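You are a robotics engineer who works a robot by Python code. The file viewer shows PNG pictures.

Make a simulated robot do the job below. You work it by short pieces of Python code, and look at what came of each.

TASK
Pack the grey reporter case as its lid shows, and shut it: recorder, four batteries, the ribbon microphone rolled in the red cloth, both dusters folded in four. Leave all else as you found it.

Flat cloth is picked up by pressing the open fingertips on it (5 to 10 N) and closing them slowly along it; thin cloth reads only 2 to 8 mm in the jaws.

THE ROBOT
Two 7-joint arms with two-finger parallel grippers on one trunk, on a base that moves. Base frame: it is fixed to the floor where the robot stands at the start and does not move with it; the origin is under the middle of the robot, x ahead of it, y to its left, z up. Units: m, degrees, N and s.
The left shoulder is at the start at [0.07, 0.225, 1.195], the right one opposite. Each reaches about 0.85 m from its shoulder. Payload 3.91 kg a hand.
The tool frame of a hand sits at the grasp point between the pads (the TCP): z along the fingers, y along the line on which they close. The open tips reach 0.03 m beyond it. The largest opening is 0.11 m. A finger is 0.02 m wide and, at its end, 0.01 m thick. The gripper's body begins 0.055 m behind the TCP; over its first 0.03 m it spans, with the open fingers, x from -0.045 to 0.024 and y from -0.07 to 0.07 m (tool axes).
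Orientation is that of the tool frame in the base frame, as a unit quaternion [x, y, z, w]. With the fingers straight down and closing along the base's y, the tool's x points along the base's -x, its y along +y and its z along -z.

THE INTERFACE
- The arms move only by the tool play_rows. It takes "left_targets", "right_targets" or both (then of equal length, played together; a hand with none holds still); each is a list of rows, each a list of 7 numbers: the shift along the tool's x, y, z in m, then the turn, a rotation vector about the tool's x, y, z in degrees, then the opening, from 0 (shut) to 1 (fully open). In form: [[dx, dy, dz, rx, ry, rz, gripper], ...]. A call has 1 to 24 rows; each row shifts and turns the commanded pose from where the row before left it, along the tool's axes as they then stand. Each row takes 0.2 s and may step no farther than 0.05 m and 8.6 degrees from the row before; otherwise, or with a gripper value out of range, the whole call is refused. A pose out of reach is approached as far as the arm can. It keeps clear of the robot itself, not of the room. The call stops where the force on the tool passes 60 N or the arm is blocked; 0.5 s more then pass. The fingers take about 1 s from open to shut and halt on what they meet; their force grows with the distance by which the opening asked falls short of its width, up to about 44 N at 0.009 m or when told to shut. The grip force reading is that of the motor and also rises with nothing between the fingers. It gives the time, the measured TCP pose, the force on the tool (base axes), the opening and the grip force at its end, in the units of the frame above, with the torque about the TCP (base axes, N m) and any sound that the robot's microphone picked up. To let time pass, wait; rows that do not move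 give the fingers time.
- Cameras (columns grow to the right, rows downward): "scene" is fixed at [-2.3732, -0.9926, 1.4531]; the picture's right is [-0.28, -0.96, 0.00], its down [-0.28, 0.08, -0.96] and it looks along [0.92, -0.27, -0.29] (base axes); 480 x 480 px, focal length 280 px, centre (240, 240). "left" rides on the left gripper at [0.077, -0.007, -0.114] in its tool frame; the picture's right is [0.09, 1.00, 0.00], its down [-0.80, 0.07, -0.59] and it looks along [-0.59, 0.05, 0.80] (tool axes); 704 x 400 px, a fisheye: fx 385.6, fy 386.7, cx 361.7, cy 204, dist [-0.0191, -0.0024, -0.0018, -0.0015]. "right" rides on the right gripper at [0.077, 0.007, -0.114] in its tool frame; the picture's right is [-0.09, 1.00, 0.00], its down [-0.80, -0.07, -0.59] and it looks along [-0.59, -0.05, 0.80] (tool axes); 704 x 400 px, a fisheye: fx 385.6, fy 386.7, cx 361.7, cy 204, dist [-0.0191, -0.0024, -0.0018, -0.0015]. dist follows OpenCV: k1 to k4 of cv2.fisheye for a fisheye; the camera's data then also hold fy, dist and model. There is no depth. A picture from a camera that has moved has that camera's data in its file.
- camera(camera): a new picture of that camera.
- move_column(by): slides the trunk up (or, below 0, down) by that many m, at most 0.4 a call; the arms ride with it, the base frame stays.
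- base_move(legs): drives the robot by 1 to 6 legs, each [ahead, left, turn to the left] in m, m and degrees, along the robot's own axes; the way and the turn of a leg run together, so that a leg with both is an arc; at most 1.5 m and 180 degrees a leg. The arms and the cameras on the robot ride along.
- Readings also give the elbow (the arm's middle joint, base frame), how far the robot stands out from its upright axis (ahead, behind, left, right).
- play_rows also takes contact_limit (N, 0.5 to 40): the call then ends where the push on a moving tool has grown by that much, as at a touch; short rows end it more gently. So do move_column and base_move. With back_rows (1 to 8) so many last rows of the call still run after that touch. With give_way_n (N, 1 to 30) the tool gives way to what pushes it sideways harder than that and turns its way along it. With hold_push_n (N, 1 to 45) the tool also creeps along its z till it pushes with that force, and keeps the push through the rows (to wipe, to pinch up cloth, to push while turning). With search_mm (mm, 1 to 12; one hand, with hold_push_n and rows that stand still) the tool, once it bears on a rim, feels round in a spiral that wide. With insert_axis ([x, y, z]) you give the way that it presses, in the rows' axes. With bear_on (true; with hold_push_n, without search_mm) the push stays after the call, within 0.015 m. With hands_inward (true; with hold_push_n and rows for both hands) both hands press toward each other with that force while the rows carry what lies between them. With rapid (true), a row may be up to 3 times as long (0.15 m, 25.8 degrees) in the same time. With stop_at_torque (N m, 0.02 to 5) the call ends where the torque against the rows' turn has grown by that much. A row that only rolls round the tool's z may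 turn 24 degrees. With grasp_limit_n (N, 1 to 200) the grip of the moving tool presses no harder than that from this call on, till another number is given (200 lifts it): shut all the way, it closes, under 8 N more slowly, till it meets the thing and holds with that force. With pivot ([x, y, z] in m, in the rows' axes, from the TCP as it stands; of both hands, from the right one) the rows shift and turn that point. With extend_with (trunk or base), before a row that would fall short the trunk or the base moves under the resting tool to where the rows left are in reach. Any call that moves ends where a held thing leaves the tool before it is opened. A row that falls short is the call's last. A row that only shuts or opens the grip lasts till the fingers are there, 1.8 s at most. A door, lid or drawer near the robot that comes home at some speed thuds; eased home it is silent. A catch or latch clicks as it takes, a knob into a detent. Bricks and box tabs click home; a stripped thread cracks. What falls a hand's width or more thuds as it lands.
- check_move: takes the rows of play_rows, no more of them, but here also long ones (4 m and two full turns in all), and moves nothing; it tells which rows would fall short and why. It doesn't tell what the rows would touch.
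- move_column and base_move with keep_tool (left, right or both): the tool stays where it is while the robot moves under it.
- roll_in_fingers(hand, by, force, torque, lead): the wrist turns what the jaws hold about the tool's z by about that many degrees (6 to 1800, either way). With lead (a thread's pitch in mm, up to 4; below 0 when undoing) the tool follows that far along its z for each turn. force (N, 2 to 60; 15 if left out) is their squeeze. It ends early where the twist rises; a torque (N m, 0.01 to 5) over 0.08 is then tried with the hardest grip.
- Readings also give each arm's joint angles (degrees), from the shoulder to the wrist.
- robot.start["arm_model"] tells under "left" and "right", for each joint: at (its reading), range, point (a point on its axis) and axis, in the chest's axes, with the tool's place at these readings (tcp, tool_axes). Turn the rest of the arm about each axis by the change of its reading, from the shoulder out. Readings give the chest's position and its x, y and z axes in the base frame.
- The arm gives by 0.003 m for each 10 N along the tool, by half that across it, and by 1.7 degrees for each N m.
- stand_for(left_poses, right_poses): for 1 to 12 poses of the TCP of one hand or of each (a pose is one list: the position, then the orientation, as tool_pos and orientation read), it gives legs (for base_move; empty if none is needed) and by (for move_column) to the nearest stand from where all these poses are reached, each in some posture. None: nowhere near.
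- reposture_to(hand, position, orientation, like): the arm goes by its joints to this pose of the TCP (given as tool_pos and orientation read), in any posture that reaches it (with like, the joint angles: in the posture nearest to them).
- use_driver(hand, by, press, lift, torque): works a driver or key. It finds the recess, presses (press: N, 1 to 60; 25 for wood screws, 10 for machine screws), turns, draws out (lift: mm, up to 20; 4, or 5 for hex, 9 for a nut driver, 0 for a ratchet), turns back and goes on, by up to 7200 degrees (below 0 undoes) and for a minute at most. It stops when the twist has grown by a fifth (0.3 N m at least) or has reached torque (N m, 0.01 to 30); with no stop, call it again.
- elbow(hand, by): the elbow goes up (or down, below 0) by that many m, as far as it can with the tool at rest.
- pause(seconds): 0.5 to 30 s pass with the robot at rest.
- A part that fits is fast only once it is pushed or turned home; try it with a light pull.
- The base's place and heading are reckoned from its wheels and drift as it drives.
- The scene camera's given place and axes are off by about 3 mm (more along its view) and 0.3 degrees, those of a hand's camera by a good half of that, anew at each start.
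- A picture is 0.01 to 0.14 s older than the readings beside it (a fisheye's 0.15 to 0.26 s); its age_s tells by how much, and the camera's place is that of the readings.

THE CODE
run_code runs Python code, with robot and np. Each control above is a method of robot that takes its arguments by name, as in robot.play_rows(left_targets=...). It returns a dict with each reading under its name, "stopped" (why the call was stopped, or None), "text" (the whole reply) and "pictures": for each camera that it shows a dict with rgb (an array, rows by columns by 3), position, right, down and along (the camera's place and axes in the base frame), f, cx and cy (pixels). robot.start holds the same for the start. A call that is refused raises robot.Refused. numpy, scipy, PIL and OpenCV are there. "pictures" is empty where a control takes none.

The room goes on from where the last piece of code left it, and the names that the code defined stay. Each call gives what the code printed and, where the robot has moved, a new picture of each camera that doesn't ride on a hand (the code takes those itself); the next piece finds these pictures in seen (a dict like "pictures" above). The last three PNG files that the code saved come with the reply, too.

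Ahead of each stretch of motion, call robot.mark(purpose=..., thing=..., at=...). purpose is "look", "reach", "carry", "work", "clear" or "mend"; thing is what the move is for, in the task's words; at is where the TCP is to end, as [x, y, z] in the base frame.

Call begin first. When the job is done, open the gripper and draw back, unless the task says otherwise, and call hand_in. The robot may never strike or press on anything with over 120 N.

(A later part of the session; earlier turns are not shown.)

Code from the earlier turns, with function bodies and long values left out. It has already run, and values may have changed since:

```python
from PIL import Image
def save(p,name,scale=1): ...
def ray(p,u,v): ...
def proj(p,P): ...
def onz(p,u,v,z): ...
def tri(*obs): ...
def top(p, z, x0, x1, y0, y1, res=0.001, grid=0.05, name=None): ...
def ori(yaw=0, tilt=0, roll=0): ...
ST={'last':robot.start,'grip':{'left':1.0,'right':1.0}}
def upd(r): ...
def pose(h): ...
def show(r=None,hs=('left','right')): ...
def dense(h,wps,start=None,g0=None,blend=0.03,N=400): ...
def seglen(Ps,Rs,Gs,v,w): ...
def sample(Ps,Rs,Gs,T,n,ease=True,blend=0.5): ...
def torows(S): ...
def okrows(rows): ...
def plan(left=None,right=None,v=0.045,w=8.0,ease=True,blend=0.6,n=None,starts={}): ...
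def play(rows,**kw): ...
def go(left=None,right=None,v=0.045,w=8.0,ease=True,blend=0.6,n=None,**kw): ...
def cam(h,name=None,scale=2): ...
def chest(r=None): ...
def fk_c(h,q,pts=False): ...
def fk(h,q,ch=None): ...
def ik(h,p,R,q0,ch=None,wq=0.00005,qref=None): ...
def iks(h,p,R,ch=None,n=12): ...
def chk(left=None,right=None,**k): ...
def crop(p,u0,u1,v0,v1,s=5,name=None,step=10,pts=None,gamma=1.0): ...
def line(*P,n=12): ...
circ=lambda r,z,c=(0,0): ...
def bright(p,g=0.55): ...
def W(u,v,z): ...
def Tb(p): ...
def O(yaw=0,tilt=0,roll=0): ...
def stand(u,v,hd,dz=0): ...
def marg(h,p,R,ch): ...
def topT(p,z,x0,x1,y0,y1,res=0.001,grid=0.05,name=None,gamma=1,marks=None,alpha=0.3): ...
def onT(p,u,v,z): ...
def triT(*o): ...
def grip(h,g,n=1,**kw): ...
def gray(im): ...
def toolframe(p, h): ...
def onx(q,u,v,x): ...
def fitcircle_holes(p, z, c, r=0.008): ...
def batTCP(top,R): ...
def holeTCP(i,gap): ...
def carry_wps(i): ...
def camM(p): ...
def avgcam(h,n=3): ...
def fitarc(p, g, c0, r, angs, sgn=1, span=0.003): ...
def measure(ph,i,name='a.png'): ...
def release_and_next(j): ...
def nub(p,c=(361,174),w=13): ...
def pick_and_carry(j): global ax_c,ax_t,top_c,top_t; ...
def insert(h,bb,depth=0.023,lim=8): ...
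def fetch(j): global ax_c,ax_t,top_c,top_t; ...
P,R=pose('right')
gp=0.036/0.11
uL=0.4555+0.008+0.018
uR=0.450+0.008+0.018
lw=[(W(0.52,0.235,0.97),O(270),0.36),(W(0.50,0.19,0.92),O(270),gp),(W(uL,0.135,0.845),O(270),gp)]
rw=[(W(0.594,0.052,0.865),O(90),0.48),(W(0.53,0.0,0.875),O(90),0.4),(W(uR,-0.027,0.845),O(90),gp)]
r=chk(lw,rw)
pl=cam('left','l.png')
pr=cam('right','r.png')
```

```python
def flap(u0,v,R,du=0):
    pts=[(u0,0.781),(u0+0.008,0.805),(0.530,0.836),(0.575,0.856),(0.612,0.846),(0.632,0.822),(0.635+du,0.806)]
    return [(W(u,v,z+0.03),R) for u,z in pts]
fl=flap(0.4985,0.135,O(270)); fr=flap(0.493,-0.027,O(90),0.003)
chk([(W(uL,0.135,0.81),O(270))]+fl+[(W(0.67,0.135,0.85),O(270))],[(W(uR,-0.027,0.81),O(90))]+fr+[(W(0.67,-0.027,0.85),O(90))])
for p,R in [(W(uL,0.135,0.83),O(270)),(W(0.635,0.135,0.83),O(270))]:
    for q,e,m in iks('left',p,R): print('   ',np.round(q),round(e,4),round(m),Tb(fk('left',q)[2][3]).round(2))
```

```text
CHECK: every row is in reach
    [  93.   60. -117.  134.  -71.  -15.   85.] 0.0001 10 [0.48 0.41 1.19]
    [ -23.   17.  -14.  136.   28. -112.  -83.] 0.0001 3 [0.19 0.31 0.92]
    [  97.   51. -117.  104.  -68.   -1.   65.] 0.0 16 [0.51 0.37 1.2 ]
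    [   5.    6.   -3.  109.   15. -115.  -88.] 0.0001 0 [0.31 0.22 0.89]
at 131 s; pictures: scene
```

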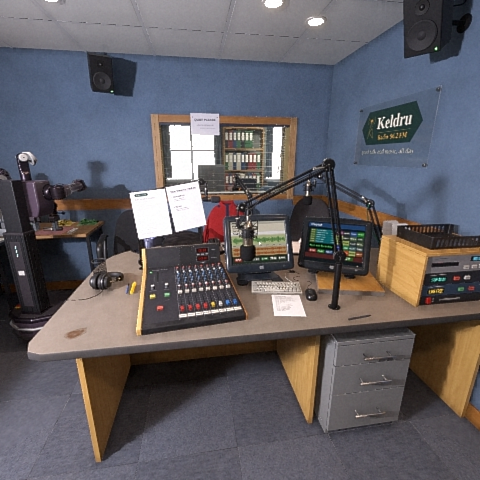

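```python
go([(W(uL,0.135,0.8135),O(270))],[(W(uR,-0.027,0.8135),O(90))],v=0.02)
def pinch(hands,w0,dirs,F=7,n=8,pre=3,post=2):
    # dirs: world unit vector (or None) along which the hand moves, so that the finger on that side stays put
    rows={}
    for h in hands:
        R=pose(h)[1]; d=np.zeros(3) if dirs.get(h) is None else R.inv().apply(dirs[h])*(w0-0.004)/2/n
        g0=w0/0.11
        rows[h]=[[0,0,0,0,0,0,g0]]*pre+[[*map(float,d),0,0,0,g0*(1-(i+1)/n)] for i in range(n)]+[[0,0,0,0,0,0,0]]*post
    return play(rows,hold_push_n=F,grasp_limit_n=200)
robot.mark(purpose='work',thing='red cloth, pinch its near edge',at=list(W(uL+0.016,0.135,0.81)))
r=play({h:[[0,0,0,0,0,0,gp]]*3 for h in ('left','right')},hold_push_n=7); show(); print(Tb(pose('left')[0]),Tb(pose('right')[0]))
```

```text
t 133.8 stopped: None
left p [0.4943 0.0749 0.8111] z [-0.004  0.002 -1.   ] y [ 0.993 -0.12  -0.004] F [0.5, 1.0, 9.8] w 0.035 gf 0.1 
   q [-61.5, 140.6, 26.3, 133.4, -42.4, -10.4, 90.6] elb [0.549, 0.26, 1.287]
right p [ 0.4706 -0.0843  0.811 ] z [ 0.003 -0.003 -1.   ] y [-0.993  0.12  -0.003] F [0.1, 0.4, 10.4] w 0.0264 gf 0.5 
   q [92.4, -1.3, -114.0, 100.8, -65.9, -2.4, 87.4] elb [0.411, -0.338, 1.194]
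  * left_mean force [0.66, 0.83, 5.98]
  * right_mean force [-0.48, 0.88, 5.43]
  * left joints allow a turn about the tool's z of [260.0, -80.0]
  * right joints allow a turn about the tool's z of [90.0, -170.0]
[0.4817217  0.13374116 0.8111    ] [ 0.47731914 -0.02715305  0.811     ]
at 134 s; pictures: scene
```

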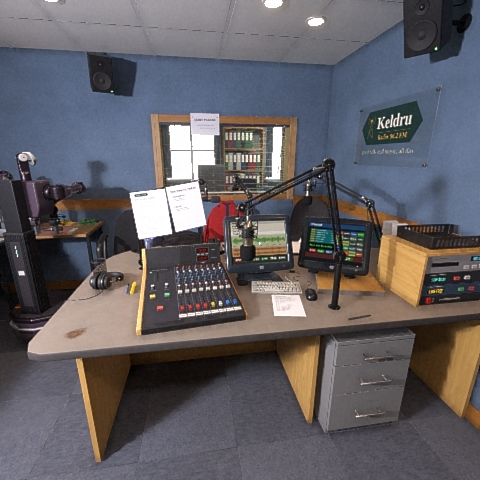

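```python
print(ST['last']['text'])
pl=cam('left','l.png'); pr=cam('right','r.png')
```

```text
time: 133.8
left_tool_pos: [0.4943, 0.0749, 0.8111]
left_orientation: [0.748, 0.663, -0.001, -0.002]
left_contact_force: [0.5, 1.0, 9.8]
left_mean force: [0.66, 0.83, 5.98]
left_torque: [-0.07, -0.25, 0.17]
left_gripper_width: 0.035
left_finger_force: 0.1
left_joint angles: [-61.5, 140.6, 26.3, 133.4, -42.4, -10.4, 90.6]
left_elbow: [0.549, 0.26, 1.287]
right_tool_pos: [0.4706, -0.0843, 0.811]
right_orientation: [-0.663, 0.748, -0.002, 0.0]
right_contact_force: [0.1, 0.4, 10.4]
right_mean force: [-0.48, 0.88, 5.43]
right_torque: [-0.25, 0.0, -0.11]
right_gripper_width: 0.0264
right_finger_force: 0.5
right_joint angles: [92.4, -1.3, -114.0, 100.8, -65.9, -2.4, 87.4]
right_elbow: [0.411, -0.338, 1.194]
left joints allow a turn about the tool's z of: [260.0, -80.0]
right joints allow a turn about the tool's z of: [90.0, -170.0]
trunk travel left (down, up): [-0.686, 0.254]
robot x, y, heading: [0.1381, -0.023, -20.7]
stands out: [0.43, 0.26, 0.49, 0.29]
chest position: [0.1393, -0.0206, 1.1894]
chest axes: [[0.9357, -0.3529, -0.0026], [0.3529, 0.9357, -0.0008], [0.0027, -0.0001, 1.0]]
at 134 s; pictures: l.png, r.png
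```

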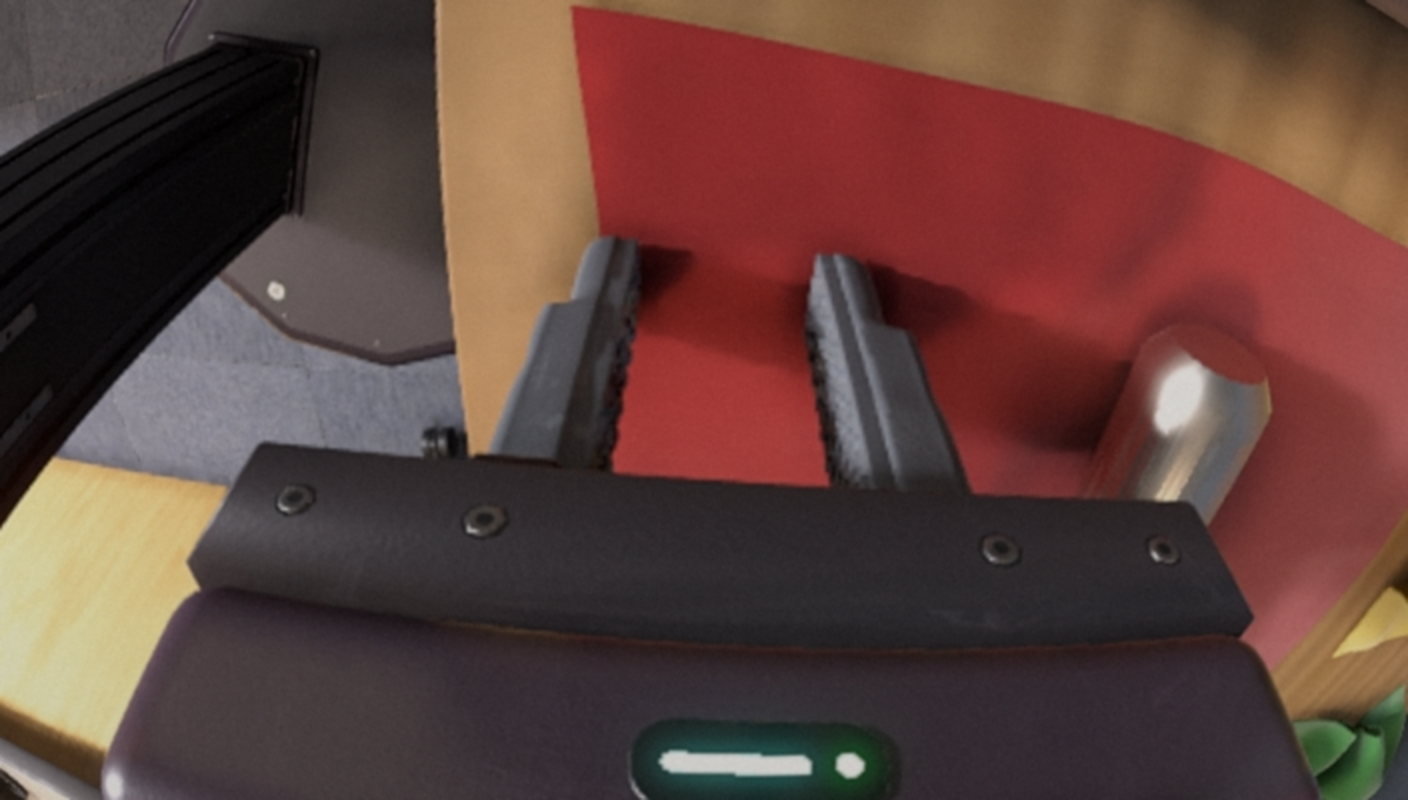

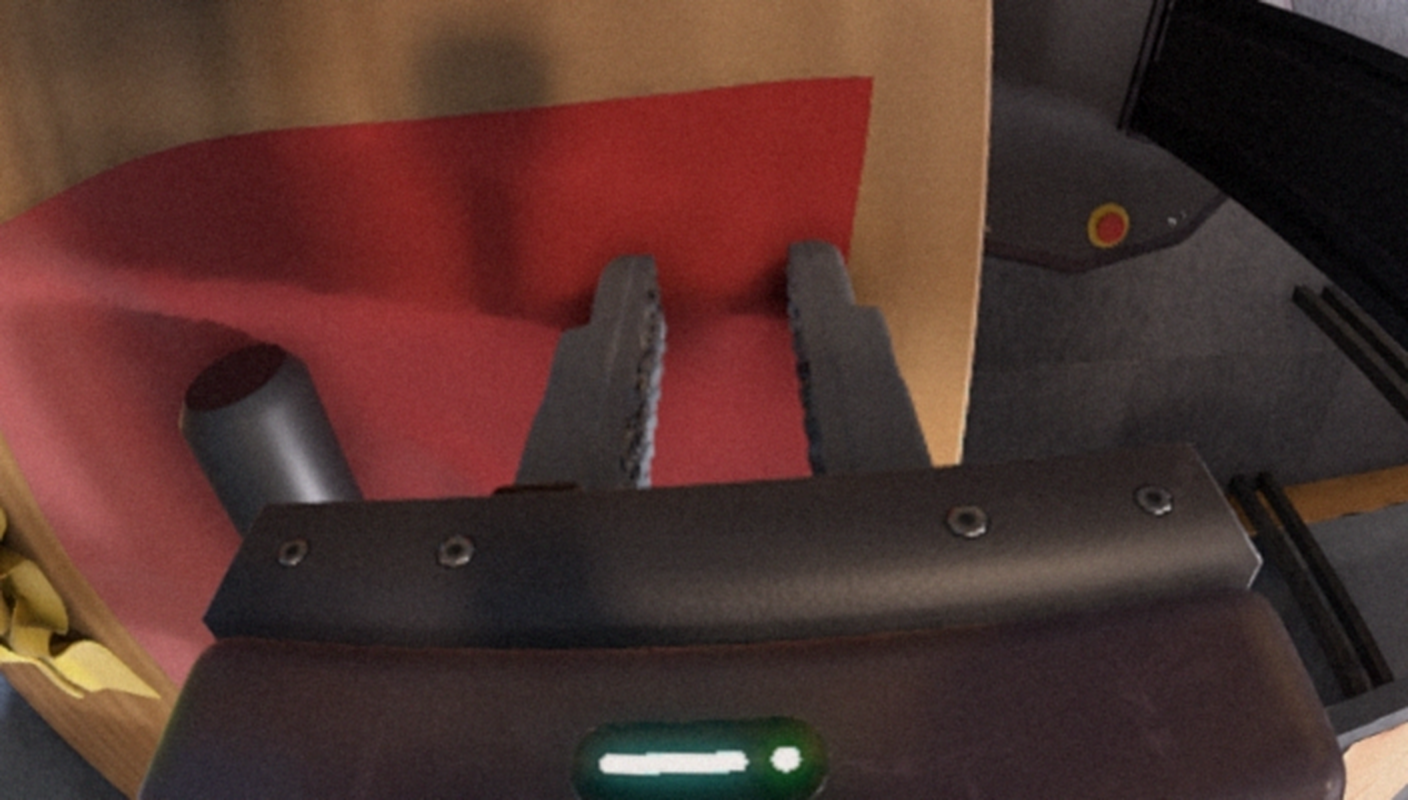

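```python
def pinch(dirs,F=7,step=0.0045,pre=0,post=2):
    rows={}; w={h:ST['last'][h+'_gripper_width'] for h in dirs}; n=int(np.ceil(max(w.values())/step))
    for h in dirs:
        R=pose(h)[1]; m=int(np.ceil(w[h]/step)); d=np.zeros(3) if dirs[h] is None else R.inv().apply(dirs[h])*(w[h]-0.004)/2/m
        g0=w[h]/0.11
        rows[h]=[[*map(float,d),0,0,0,max(0,g0*(1-(i+1)/m))] for i in range(m)]+[[0,0,0,0,0,0,0]]*(post+n-m)
    return play(rows,hold_push_n=F,grasp_limit_n=200)
U=W(1,0,0); V=W(0,1,0)
pinch({'left':U,'right':U}); show(); print(Tb(pose('left')[0]),Tb(pose('right')[0]))
pl=cam('left','l.png'); pr=cam('right','r.png')
```

```text
t 136.4 stopped: None
left p [0.508  0.0728 0.8111] z [-0.004 -0.001 -1.   ] y [ 0.993 -0.12  -0.004] F [-2.9, 0.1, 6.6] w 0.0017 gf 44.2 
   q [-61.1, 140.5, 26.4, 131.2, -42.2, -8.2, 88.9] elb [0.548, 0.261, 1.288]
right p [ 0.4813 -0.0849  0.8111] z [-0.003  0.    -1.   ] y [-0.993  0.12   0.003] F [-1.5, 0.9, 5.9] w 0.0019 gf 31.4 
   q [92.4, -1.6, -114.0, 98.5, -65.8, -1.1, 85.5] elb [0.412, -0.337, 1.194]
  * left_mean force [-2.83, 0.12, 6.65]
  * right_mean force [-1.48, 0.89, 6.04]
  * left joints allow a turn about the tool's z of [260.0, -80.0]
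  * right joints allow a turn about the tool's z of [90.0, -170.0]
[0.49557477 0.13330225 0.8111    ] [ 0.48801373 -0.02646324  0.8111    ]
at 136 s; pictures: scene, l.png, r.png
```

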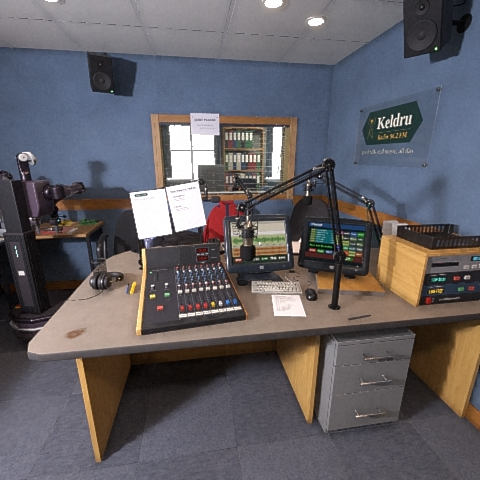

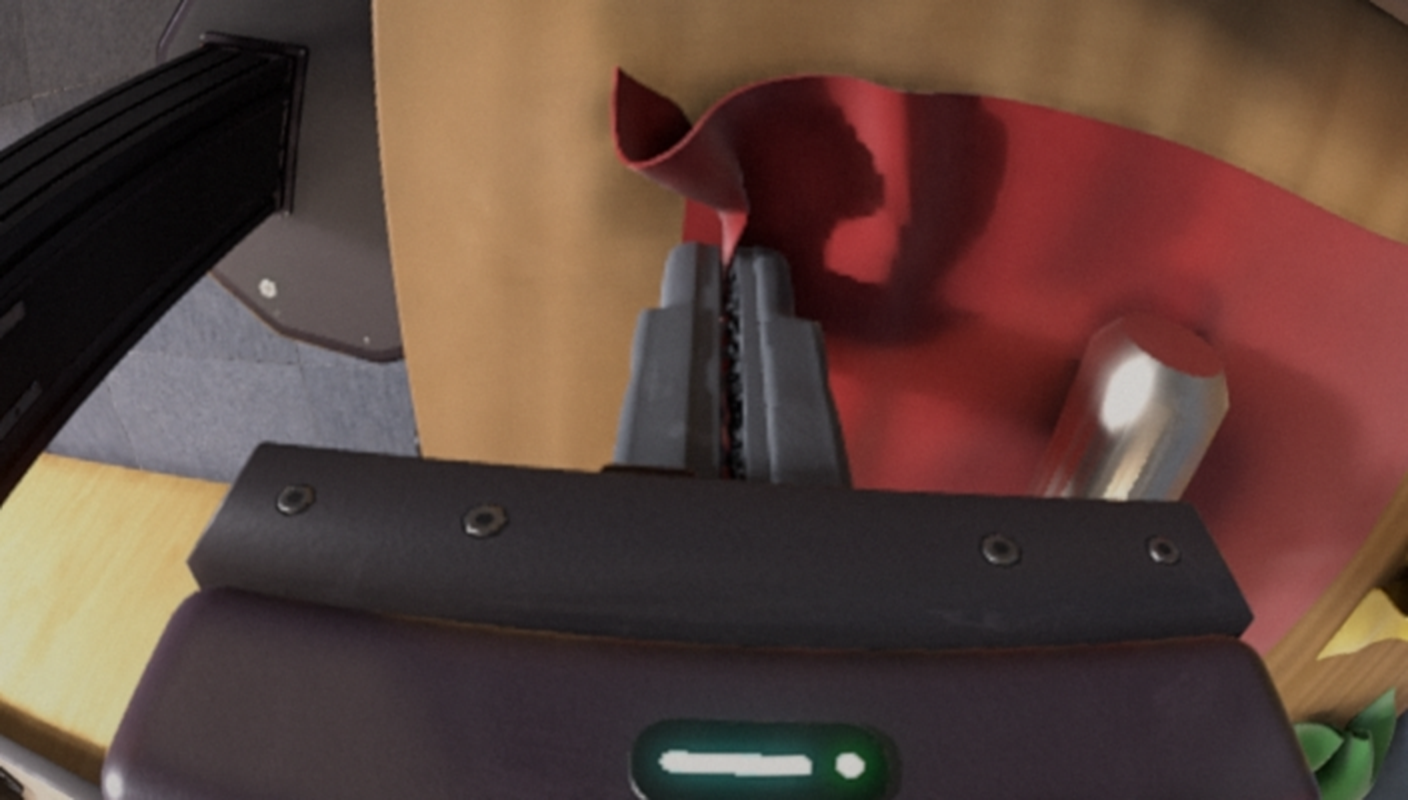

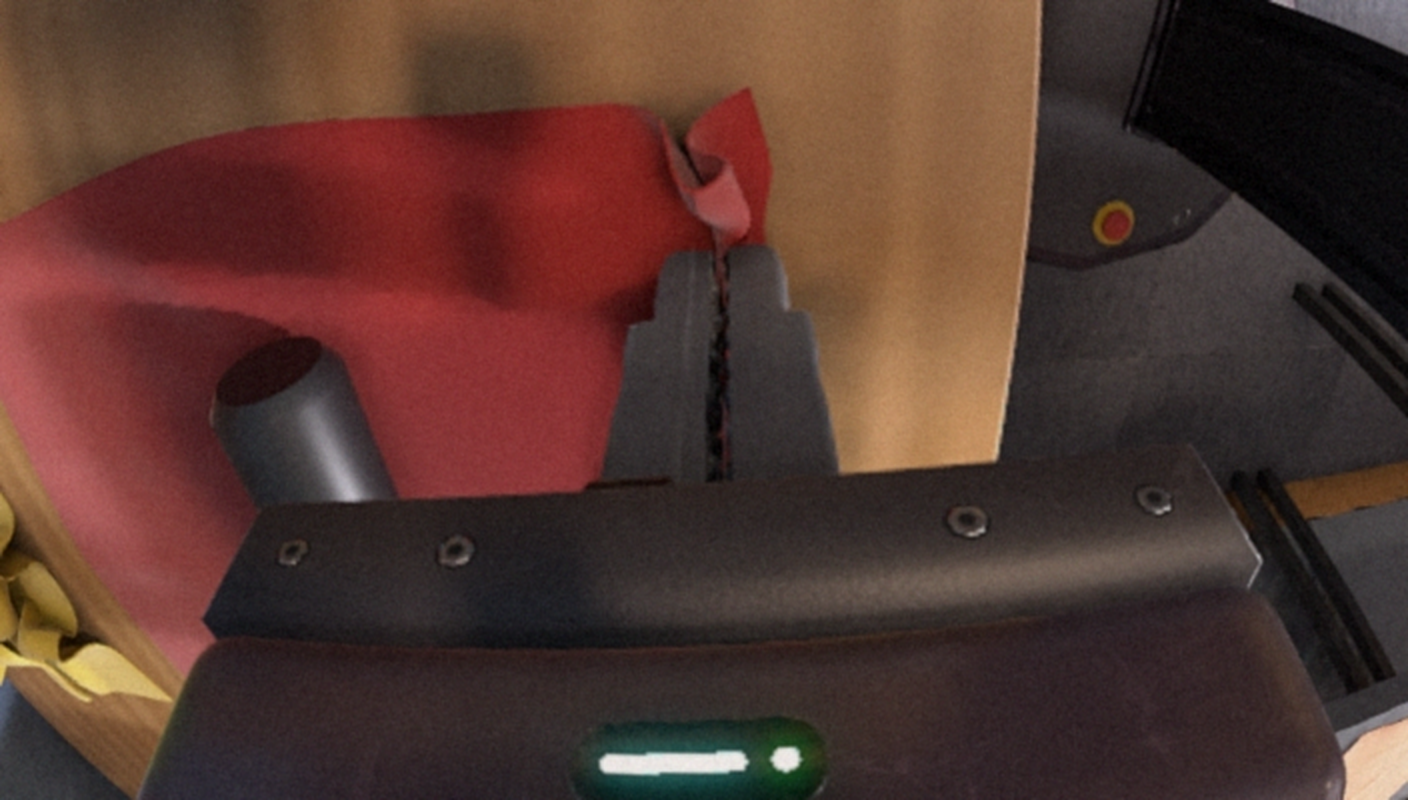

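```python
fl=flap(0.4956,0.134,O(270))[1:]; fr=flap(0.488,-0.0265,O(90),0.004)[1:]
robot.mark(purpose='work',thing='red cloth, lay the flap over the microphone',at=list(fl[-1][0]))
go(fl,fr,v=0.016); show(); print(Tb(pose('left')[0]),Tb(pose('right')[0]))
pl=cam('left','l.png'); pr=cam('right','r.png')
```

```text
t 139.8 stopped: None
left p [0.6477 0.0574 0.833 ] z [ 0.001 -0.001 -1.   ] y [ 0.993 -0.12   0.001] F [0.6, -1.8, -1.3] w 0.0017 gf 44.3 
   q [-61.2, 142.1, 31.0, 108.1, -45.5, 9.8, 76.1] elb [0.55, 0.252, 1.292]
right p [ 0.6316 -0.1038  0.8335] z [ 0.005 -0.003 -1.   ] y [-0.993  0.12  -0.006] F [0.2, 2.2, 0.3] w 0.0019 gf 31.4 
   q [94.1, -12.2, -117.0, 62.5, -66.4, 15.5, 63.4] elb [0.421, -0.282, 1.201]
  * left joints allow a turn about the tool's z of [250.0, -100.0]
  * right joints allow a turn about the tool's z of [120.0, -100.0]
[0.63611308 0.1347969  0.833     ] [ 0.63949574 -0.02716978  0.8335    ]
at 140 s; pictures: scene, l.png, r.png
```

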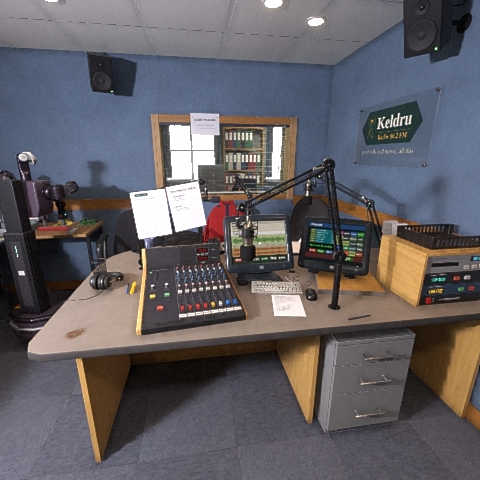

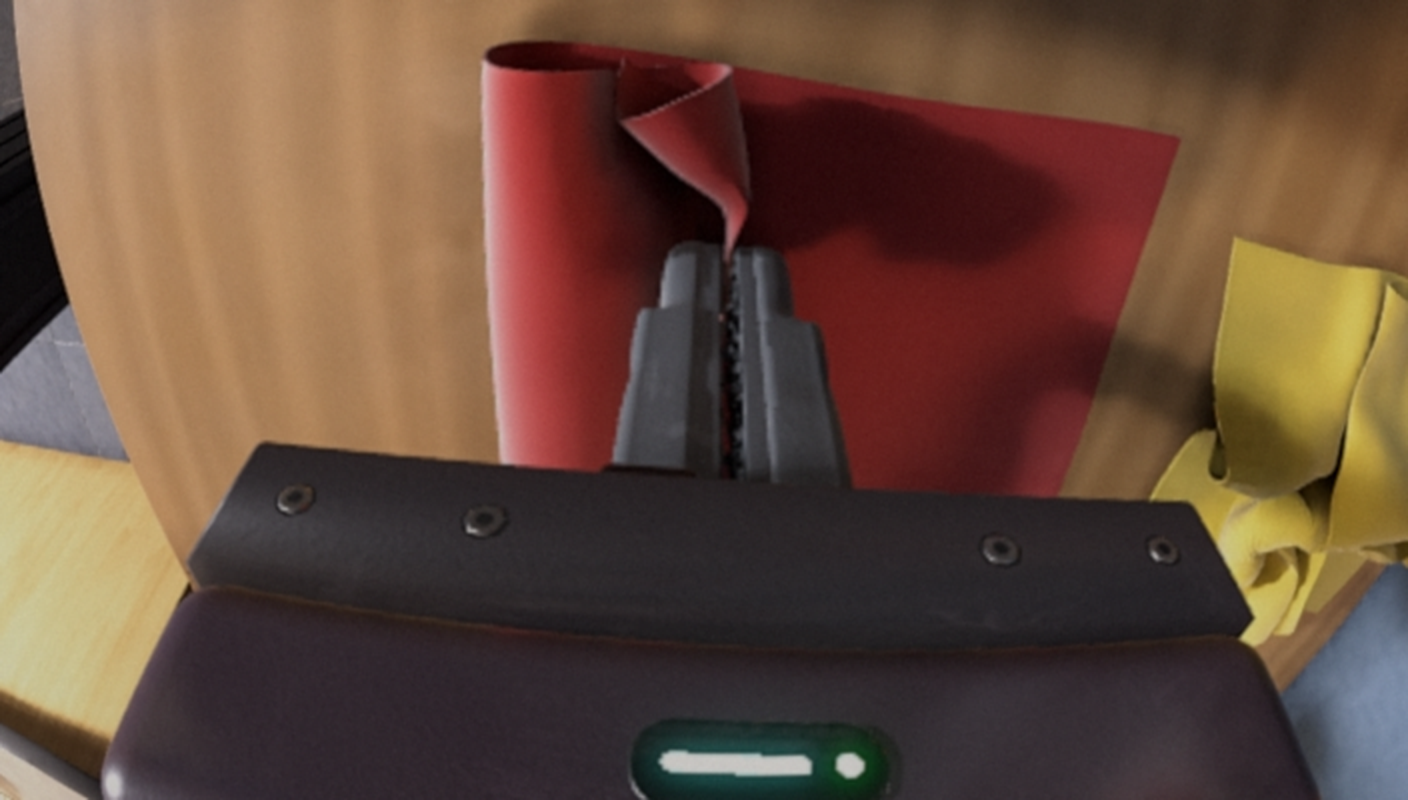

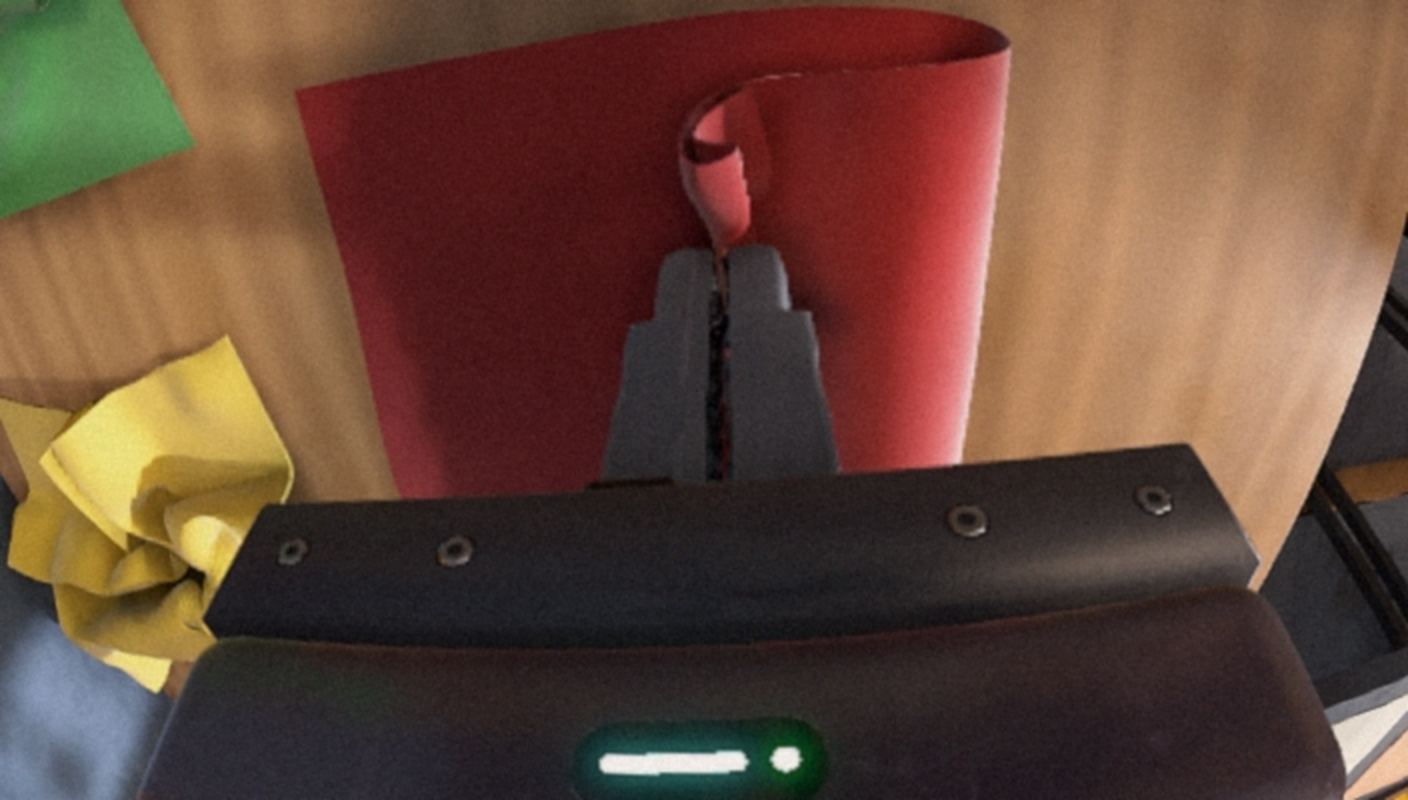

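```python
robot.mark(purpose='clear',thing='red cloth',at=list(W(0.67,0.135,0.88)))
Pl,Pr=pose('left')[0],pose('right')[0]
def S_(P,R,offs,g0=0): return [(P,R,g0)]+[(P+W(du,0,dz),R,g) for du,dz,g in offs]
offs=[(0.003,-0.001,0.1),(0.008,-0.002,0.2),(0.013,-0.003,0.22),(0.020,-0.004,0.22),(0.028,-0.004,0.22),(0.035,0.0,0.22),(0.038,0.012,0.22),(0.034,0.03,0.22),(0.025,0.05,0.22),(0.015,0.062,0.22)]
rows={'left':torows(S_(Pl,pose('left')[1],offs)),'right':torows(S_(Pr,pose('right')[1],offs))}
print(robot.check_move(left_targets=rows['left'],right_targets=rows['right'])['text'])
play(rows); show()
pl=cam('left','l.png'); pr=cam('right','r.png')
Image.fromarray(np.hstack([topT(p,0.80,0.52,0.80,-0.12,0.22,0.0005,0.02,gamma=0.7) for p in (pl,pr)])).save('a.png')
```

```text
every row is in reach
t 143.2 stopped: None
left p [0.6621 0.0559 0.8953] z [-0.002 -0.004 -1.   ] y [ 0.993 -0.12  -0.001] F [1.5, -1.6, 0.6] w 0.0238 gf 0.0 
   q [-52.1, 141.1, 31.8, 109.0, -51.0, 17.3, 75.1] elb [0.532, 0.263, 1.324]
right p [ 0.645  -0.1058  0.8961] z [ 0.003 -0.003 -1.   ] y [-0.993  0.12  -0.003] F [1.1, -0.7, 1.1] w 0.0238 gf 0.0 
   q [101.0, -12.4, -114.3, 61.9, -70.9, 21.3, 62.0] elb [0.418, -0.28, 1.237]
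  * left joints allow a turn about the tool's z of [250.0, -100.0]
  * right joints allow a turn about the tool's z of [120.0, -110.0]
at 143 s; pictures: scene, l.png, r.png, a.png
```

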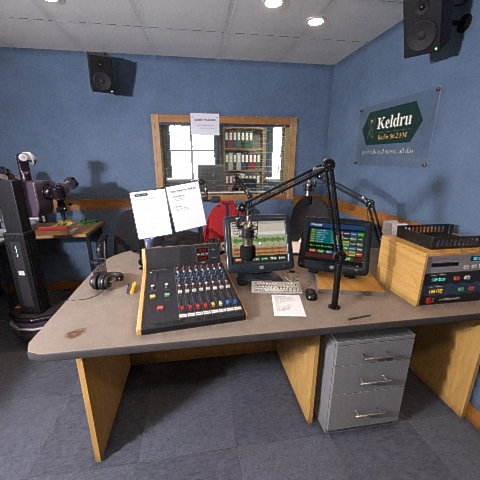

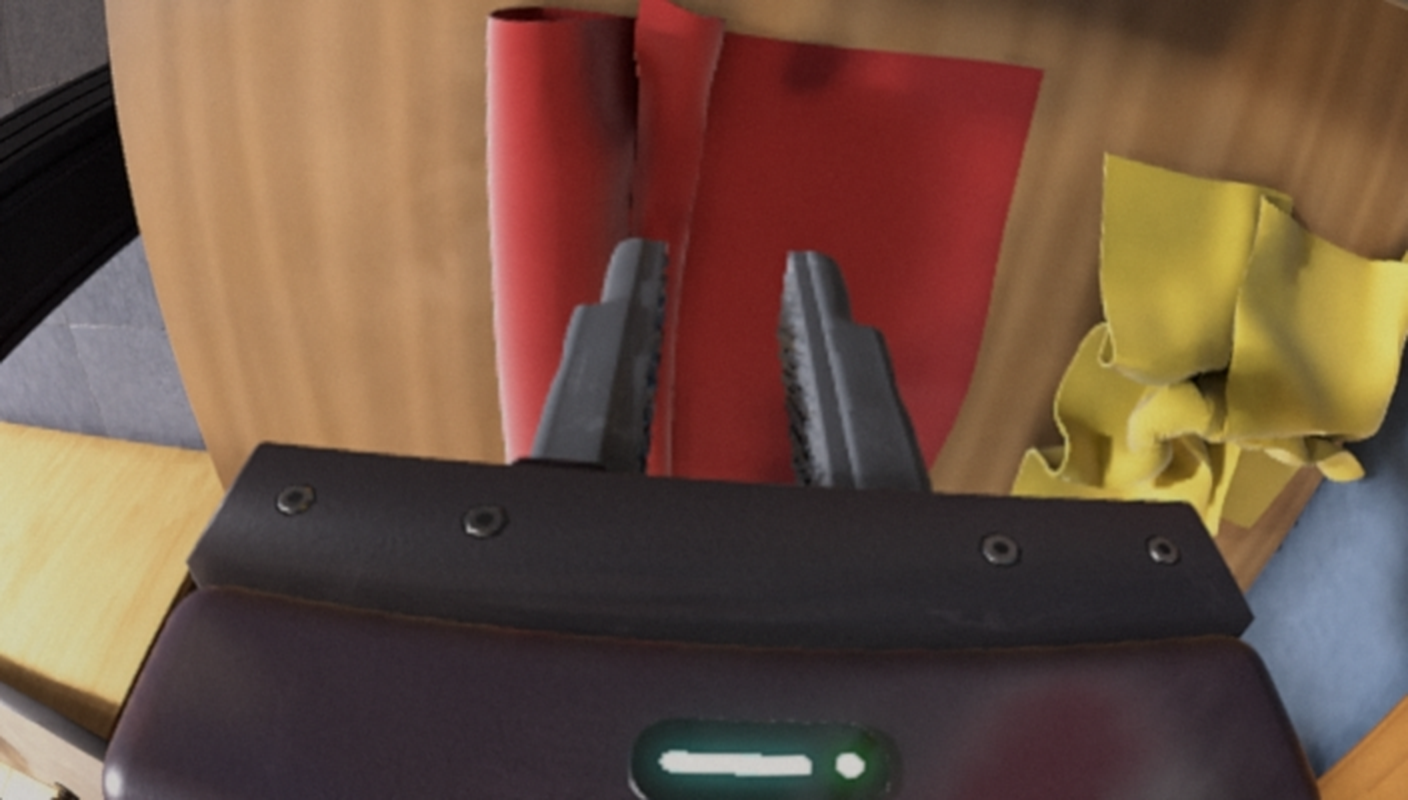

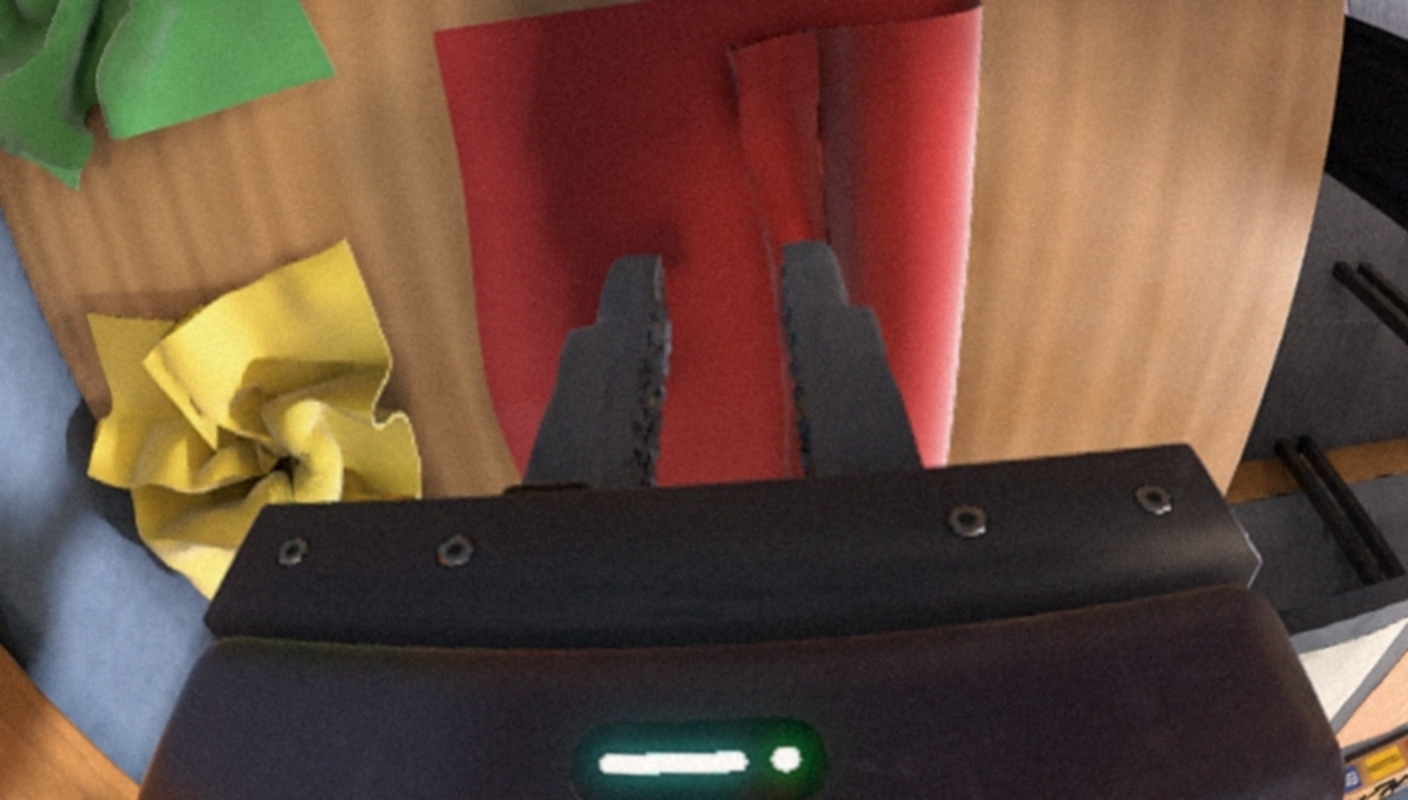

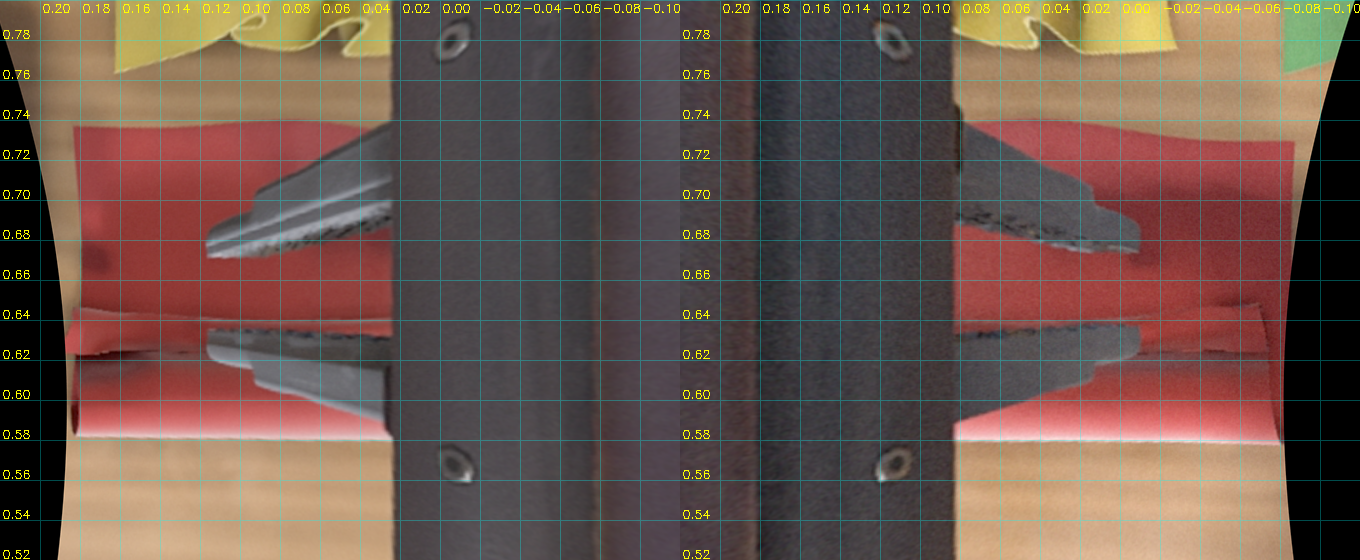

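```python
def stroke(c0,r,v=0.054,a=0.013,rho=0.0045,p0=30,p1=30,n=14,zc=None):
    zc=0.780+r if zc is None else zc
    pts=[]; th=0
    for ph_ in np.radians(np.linspace(-p0,0,20)):
        th=(ph_+np.radians(p0))*(1+rho/r); pts.append((c0+r*th+(r+rho)*np.sin(ph_)-a,zc+(r+rho)*np.cos(ph_)-rho))
    for s in np.linspace(0,2*a,20)[1:]: pts.append((c0+r*th+s+(s-a),zc+r))
    th1=th+2*a/r
    for ph_ in np.radians(np.linspace(0,p1,20))[1:]:
        th=th1+ph_*(1+rho/r); pts.append((c0+r*th+(r+rho)*np.sin(ph_)+a,zc+(r+rho)*np.cos(ph_)-rho))
    pts=np.array(pts); t=np.linspace(0,1,n+1); t=0.6*t+0.4*(3*t**2-2*t**3); us=pts[0,0]+t*(pts[-1,0]-pts[0,0])
    return [W(u,v,np.interp(u,pts[:,0],pts[:,1])+0.03) for u in us],c0+r*th
gs=0.014/0.11
pts,c1=stroke(0.600,0.0195); print(Tb(pts[0]),Tb(pts[-1]),c1)
lw=[(pts[0]+W(0.02,0.02,0.04),O(270),gs),(pts[0]+[0,0,0.006],O(270),gs)]
rw=[(W(0.635,-0.12,0.895),O(90,14),0.3),(W(0.63,-0.17,0.875),O(90,25),0.6)]
chk(lw,rw)
p3,c3=stroke(0.71,0.021)
chk(lw+[(pts[-1],O(270)),(p3[0],O(270)),(p3[-1],O(270)),(W(0.76,0.054,0.815),O(270)),(W(0.7,0.054,0.92),O(270)),(W(0.50,0.40,0.92),O(270)),(W(0.50,0.40,0.83),O(270))])
```

```text
[0.575      0.054      0.84578461] [0.67613274 0.054      0.84578461] 0.6511327412287183
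CHECK: left hand would fall short: row 2 (row 2: joint 1, 2 at its end (1 is at the shoulder); short by 0.005 m and 0.0 degrees; the last pose is in reach with the trunk moved by 0.05 m; with extend_with the robot looks for a place from which the rows are in reach)
CHECK: left hand would fall short: row 2, 3, 4, 5, 6, 7 (row 2: the arm would meet the other arm; short by 0.046 m and 0.0 degrees; another posture of the arm reaches the last pose; with extend_with the robot looks for a place from which the rows are in reach)
at 143 s; pictures: scene
```

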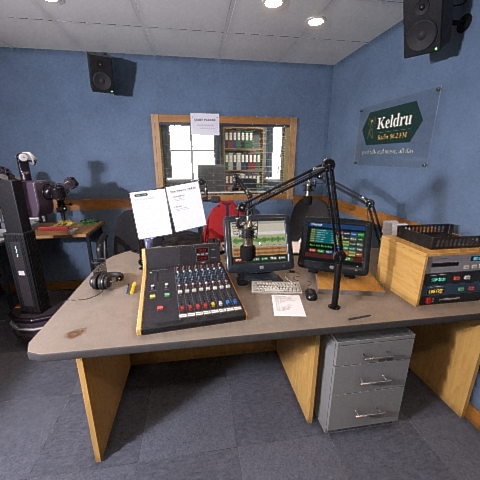

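```python
def jpath(h,p,R,like):
    q0=np.array(ST['last'][h+'_joint angles'])
    q,e,m=ik(h,p,R,np.array(like,float)); print(q.round(),round(e,4),round(m))
    for s in np.linspace(0,1,9):
        t,Rm,Pj=fk(h,q0+s*(q-q0)); print('  ',Tb(t).round(3),Tb(Rm[:,2]).round(2),'elb',Tb(Pj[3]).round(2),'wr',Tb(Pj[5]).round(2))
    return q
q=jpath('left',pts[0]+[0,0,0.05],O(270),[100,35,-117,110,-66,0,80])
```

```text
[ 111.   39. -121.  117.  -67.    7.   89.] 0.0 17
   [0.648 0.138 0.897] [ 0.   -0.01 -1.  ] elb [0.5  0.33 1.32] wr [0.65 0.14 1.09]
   [0.671 0.266 0.938] [ 0.11  0.02 -0.99] elb [0.43 0.4  1.34] wr [0.65 0.26 1.13]
   [0.648 0.331 0.934] [ 0.13 -0.07 -0.99] elb [0.37 0.46 1.31] wr [0.62 0.34 1.12]
   [0.621 0.315 0.898] [ 0.11 -0.24 -0.96] elb [0.34 0.49 1.25] wr [0.6  0.36 1.08]
   [0.605 0.237 0.868] [ 0.05 -0.42 -0.91] elb [0.35 0.49 1.18] wr [0.6  0.32 1.04]
   [0.589 0.135 0.863] [-0.06 -0.52 -0.85] elb [0.4  0.47 1.14] wr [0.6  0.23 1.03]
   [0.566 0.054 0.874] [-0.16 -0.47 -0.87] elb [0.46 0.42 1.14] wr [0.6  0.14 1.04]
   [0.552 0.025 0.882] [-0.16 -0.29 -0.94] elb [0.51 0.37 1.19] wr [0.58 0.08 1.06]
   [0.575 0.054 0.896] [-0. -0. -1.] elb [0.53 0.32 1.27] wr [0.58 0.05 1.09]
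at 143 s; pictures: none, as the robot has not moved
```

```python
q=jpath('left',W(0.58,0.07,0.97),O(270),[115,40,-117,110,-70,10,80])
```

```text
[ 126.   41. -124.  120.  -70.   19.   88.] 0.0 14
   [0.648 0.138 0.897] [ 0.   -0.01 -1.  ] elb [0.5  0.33 1.32] wr [0.65 0.14 1.09]
   [0.671 0.263 0.949] [ 0.11  0.01 -0.99] elb [0.43 0.4  1.34] wr [0.65 0.26 1.14]
   [0.649 0.322 0.953] [ 0.14 -0.11 -0.98] elb [0.36 0.46 1.31] wr [0.62 0.34 1.14]
   [0.625 0.3   0.928] [ 0.12 -0.3  -0.95] elb [0.33 0.49 1.25] wr [0.6  0.36 1.11]
   [0.613 0.219 0.911] [ 0.06 -0.49 -0.87] elb [0.35 0.49 1.19] wr [0.6  0.31 1.08]
   [0.597 0.121 0.92 ] [-0.07 -0.58 -0.81] elb [0.4  0.47 1.16] wr [0.61 0.23 1.07]
   [0.573 0.049 0.938] [-0.18 -0.52 -0.84] elb [0.46 0.43 1.17] wr [0.61 0.15 1.1 ]
   [0.559 0.031 0.95 ] [-0.17 -0.31 -0.94] elb [0.5  0.38 1.23] wr [0.59 0.09 1.13]
   [0.58 0.07 0.97] [-0. -0. -1.] elb [0.5  0.33 1.32] wr [0.58 0.07 1.16]
at 143 s; pictures: none, as the robot has not moved
```

```python
lw=[(W(0.62,0.135,0.915),O(270),0.17),(W(0.60,0.135,0.93),O(270),gs)]
r=chk(lw,rw); assert 'short' not in r['text']
robot.mark(purpose='clear',thing='red cloth',at=list(W(0.63,-0.17,0.875)))
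go(lw,rw)
q=jpath('left',W(0.575,0.06,0.95),O(270),[120,40,-120,115,-70,10,85])
```

```text
CHECK: every row is in reach
[ 122.   40. -123.  120.  -68.   15.   90.] 0.0 16
   [0.598 0.137 0.931] [ 0.  0. -1.] elb [0.47 0.35 1.34] wr [0.6  0.14 1.12]
   [0.623 0.231 0.962] [ 0.09 -0.04 -1.  ] elb [0.4  0.42 1.34] wr [0.61 0.24 1.15]
   [0.614 0.27  0.959] [ 0.12 -0.17 -0.98] elb [0.35 0.47 1.3 ] wr [0.59 0.3  1.14]
   [0.602 0.244 0.938] [ 0.1  -0.35 -0.93] elb [0.33 0.49 1.24] wr [0.58 0.31 1.11]
   [0.592 0.173 0.925] [ 0.03 -0.51 -0.86] elb [0.36 0.49 1.18] wr [0.59 0.27 1.09]
   [0.576 0.09  0.929] [-0.09 -0.57 -0.81] elb [0.41 0.46 1.15] wr [0.59 0.2  1.08]
   [0.554 0.032 0.936] [-0.18 -0.5  -0.85] elb [0.47 0.42 1.17] wr [0.59 0.13 1.1 ]
   [0.546 0.02  0.938] [-0.17 -0.29 -0.94] elb [0.51 0.37 1.22] wr [0.58 0.08 1.12]
   [0.575 0.06  0.95 ] [-0. -0. -1.] elb [0.51 0.32 1.31] wr [0.58 0.06 1.14]
at 145 s; pictures: scene
```

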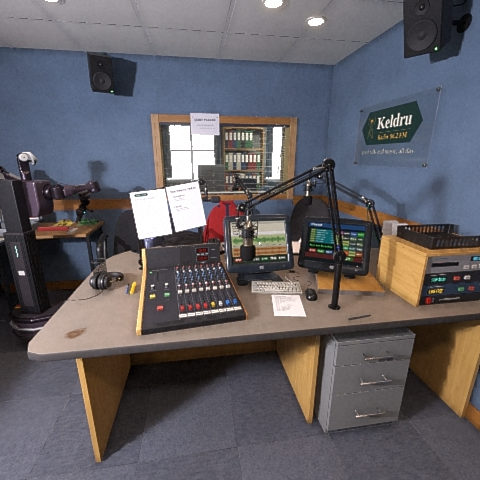

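```python
robot.mark(purpose='reach',thing='microphone in the red cloth',at=list(pts[0]))
r=upd(robot.reposture_to(hand='left',position=[float(x) for x in W(0.575,0.06,0.95)],orientation=[float(x) for x in O(270).as_quat()],like=[122,40,-123,120,-68,15,90])); show(hs=['left'])
lw=[(pts[0]+[0,0,0.004],O(270),gs)]
r=chk(lw+[(pts[-1],O(270)),(p3[0],O(270)),(p3[-1],O(270)),(W(0.76,0.054,0.815),O(270)),(W(0.7,0.054,0.92),O(270)),(W(0.50,0.40,0.92),O(270)),(W(0.50,0.40,0.83),O(270))])
go(lw,v=0.035); show(hs=['left']); print(Tb(pose('left')[0]))
pl=cam('left','l.png'); pr=cam('right','r.png')
```

```text
t 152.1 stopped: None
left p [ 0.5782 -0.0093  0.9497] z [-0.003  0.    -1.   ] y [ 0.993 -0.116 -0.003] F [-1.1, -1.9, -0.2] w 0.0146 gf 0.1 
   q [121.0, 41.4, -121.2, 120.8, -70.0, 14.6, 89.6] elb [0.541, 0.266, 1.303]
CHECK: left hand would fall short: row 7, 8 (row 7: joint 3, 5 at its end (1 is at the shoulder); short by 0.144 m and 0.0 degrees; another posture of the arm reaches the last pose; with extend_with the robot looks for a place from which the rows are in reach)
t 153.6 stopped: None
left p [ 0.5767 -0.0158  0.8495] z [ 0.003 -0.    -1.   ] y [ 0.992 -0.126  0.003] F [2.8, 0.5, -1.1] w 0.0146 gf 0.1 
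   q [107.7, 36.6, -126.9, 115.2, -60.6, 1.8, 88.0] elb [0.566, 0.236, 1.255]
  * left joints allow a turn about the tool's z of [260.0, -90.0]
[0.57442132 0.05359735 0.8495    ]
at 154 s; pictures: scene, l.png, r.png
```

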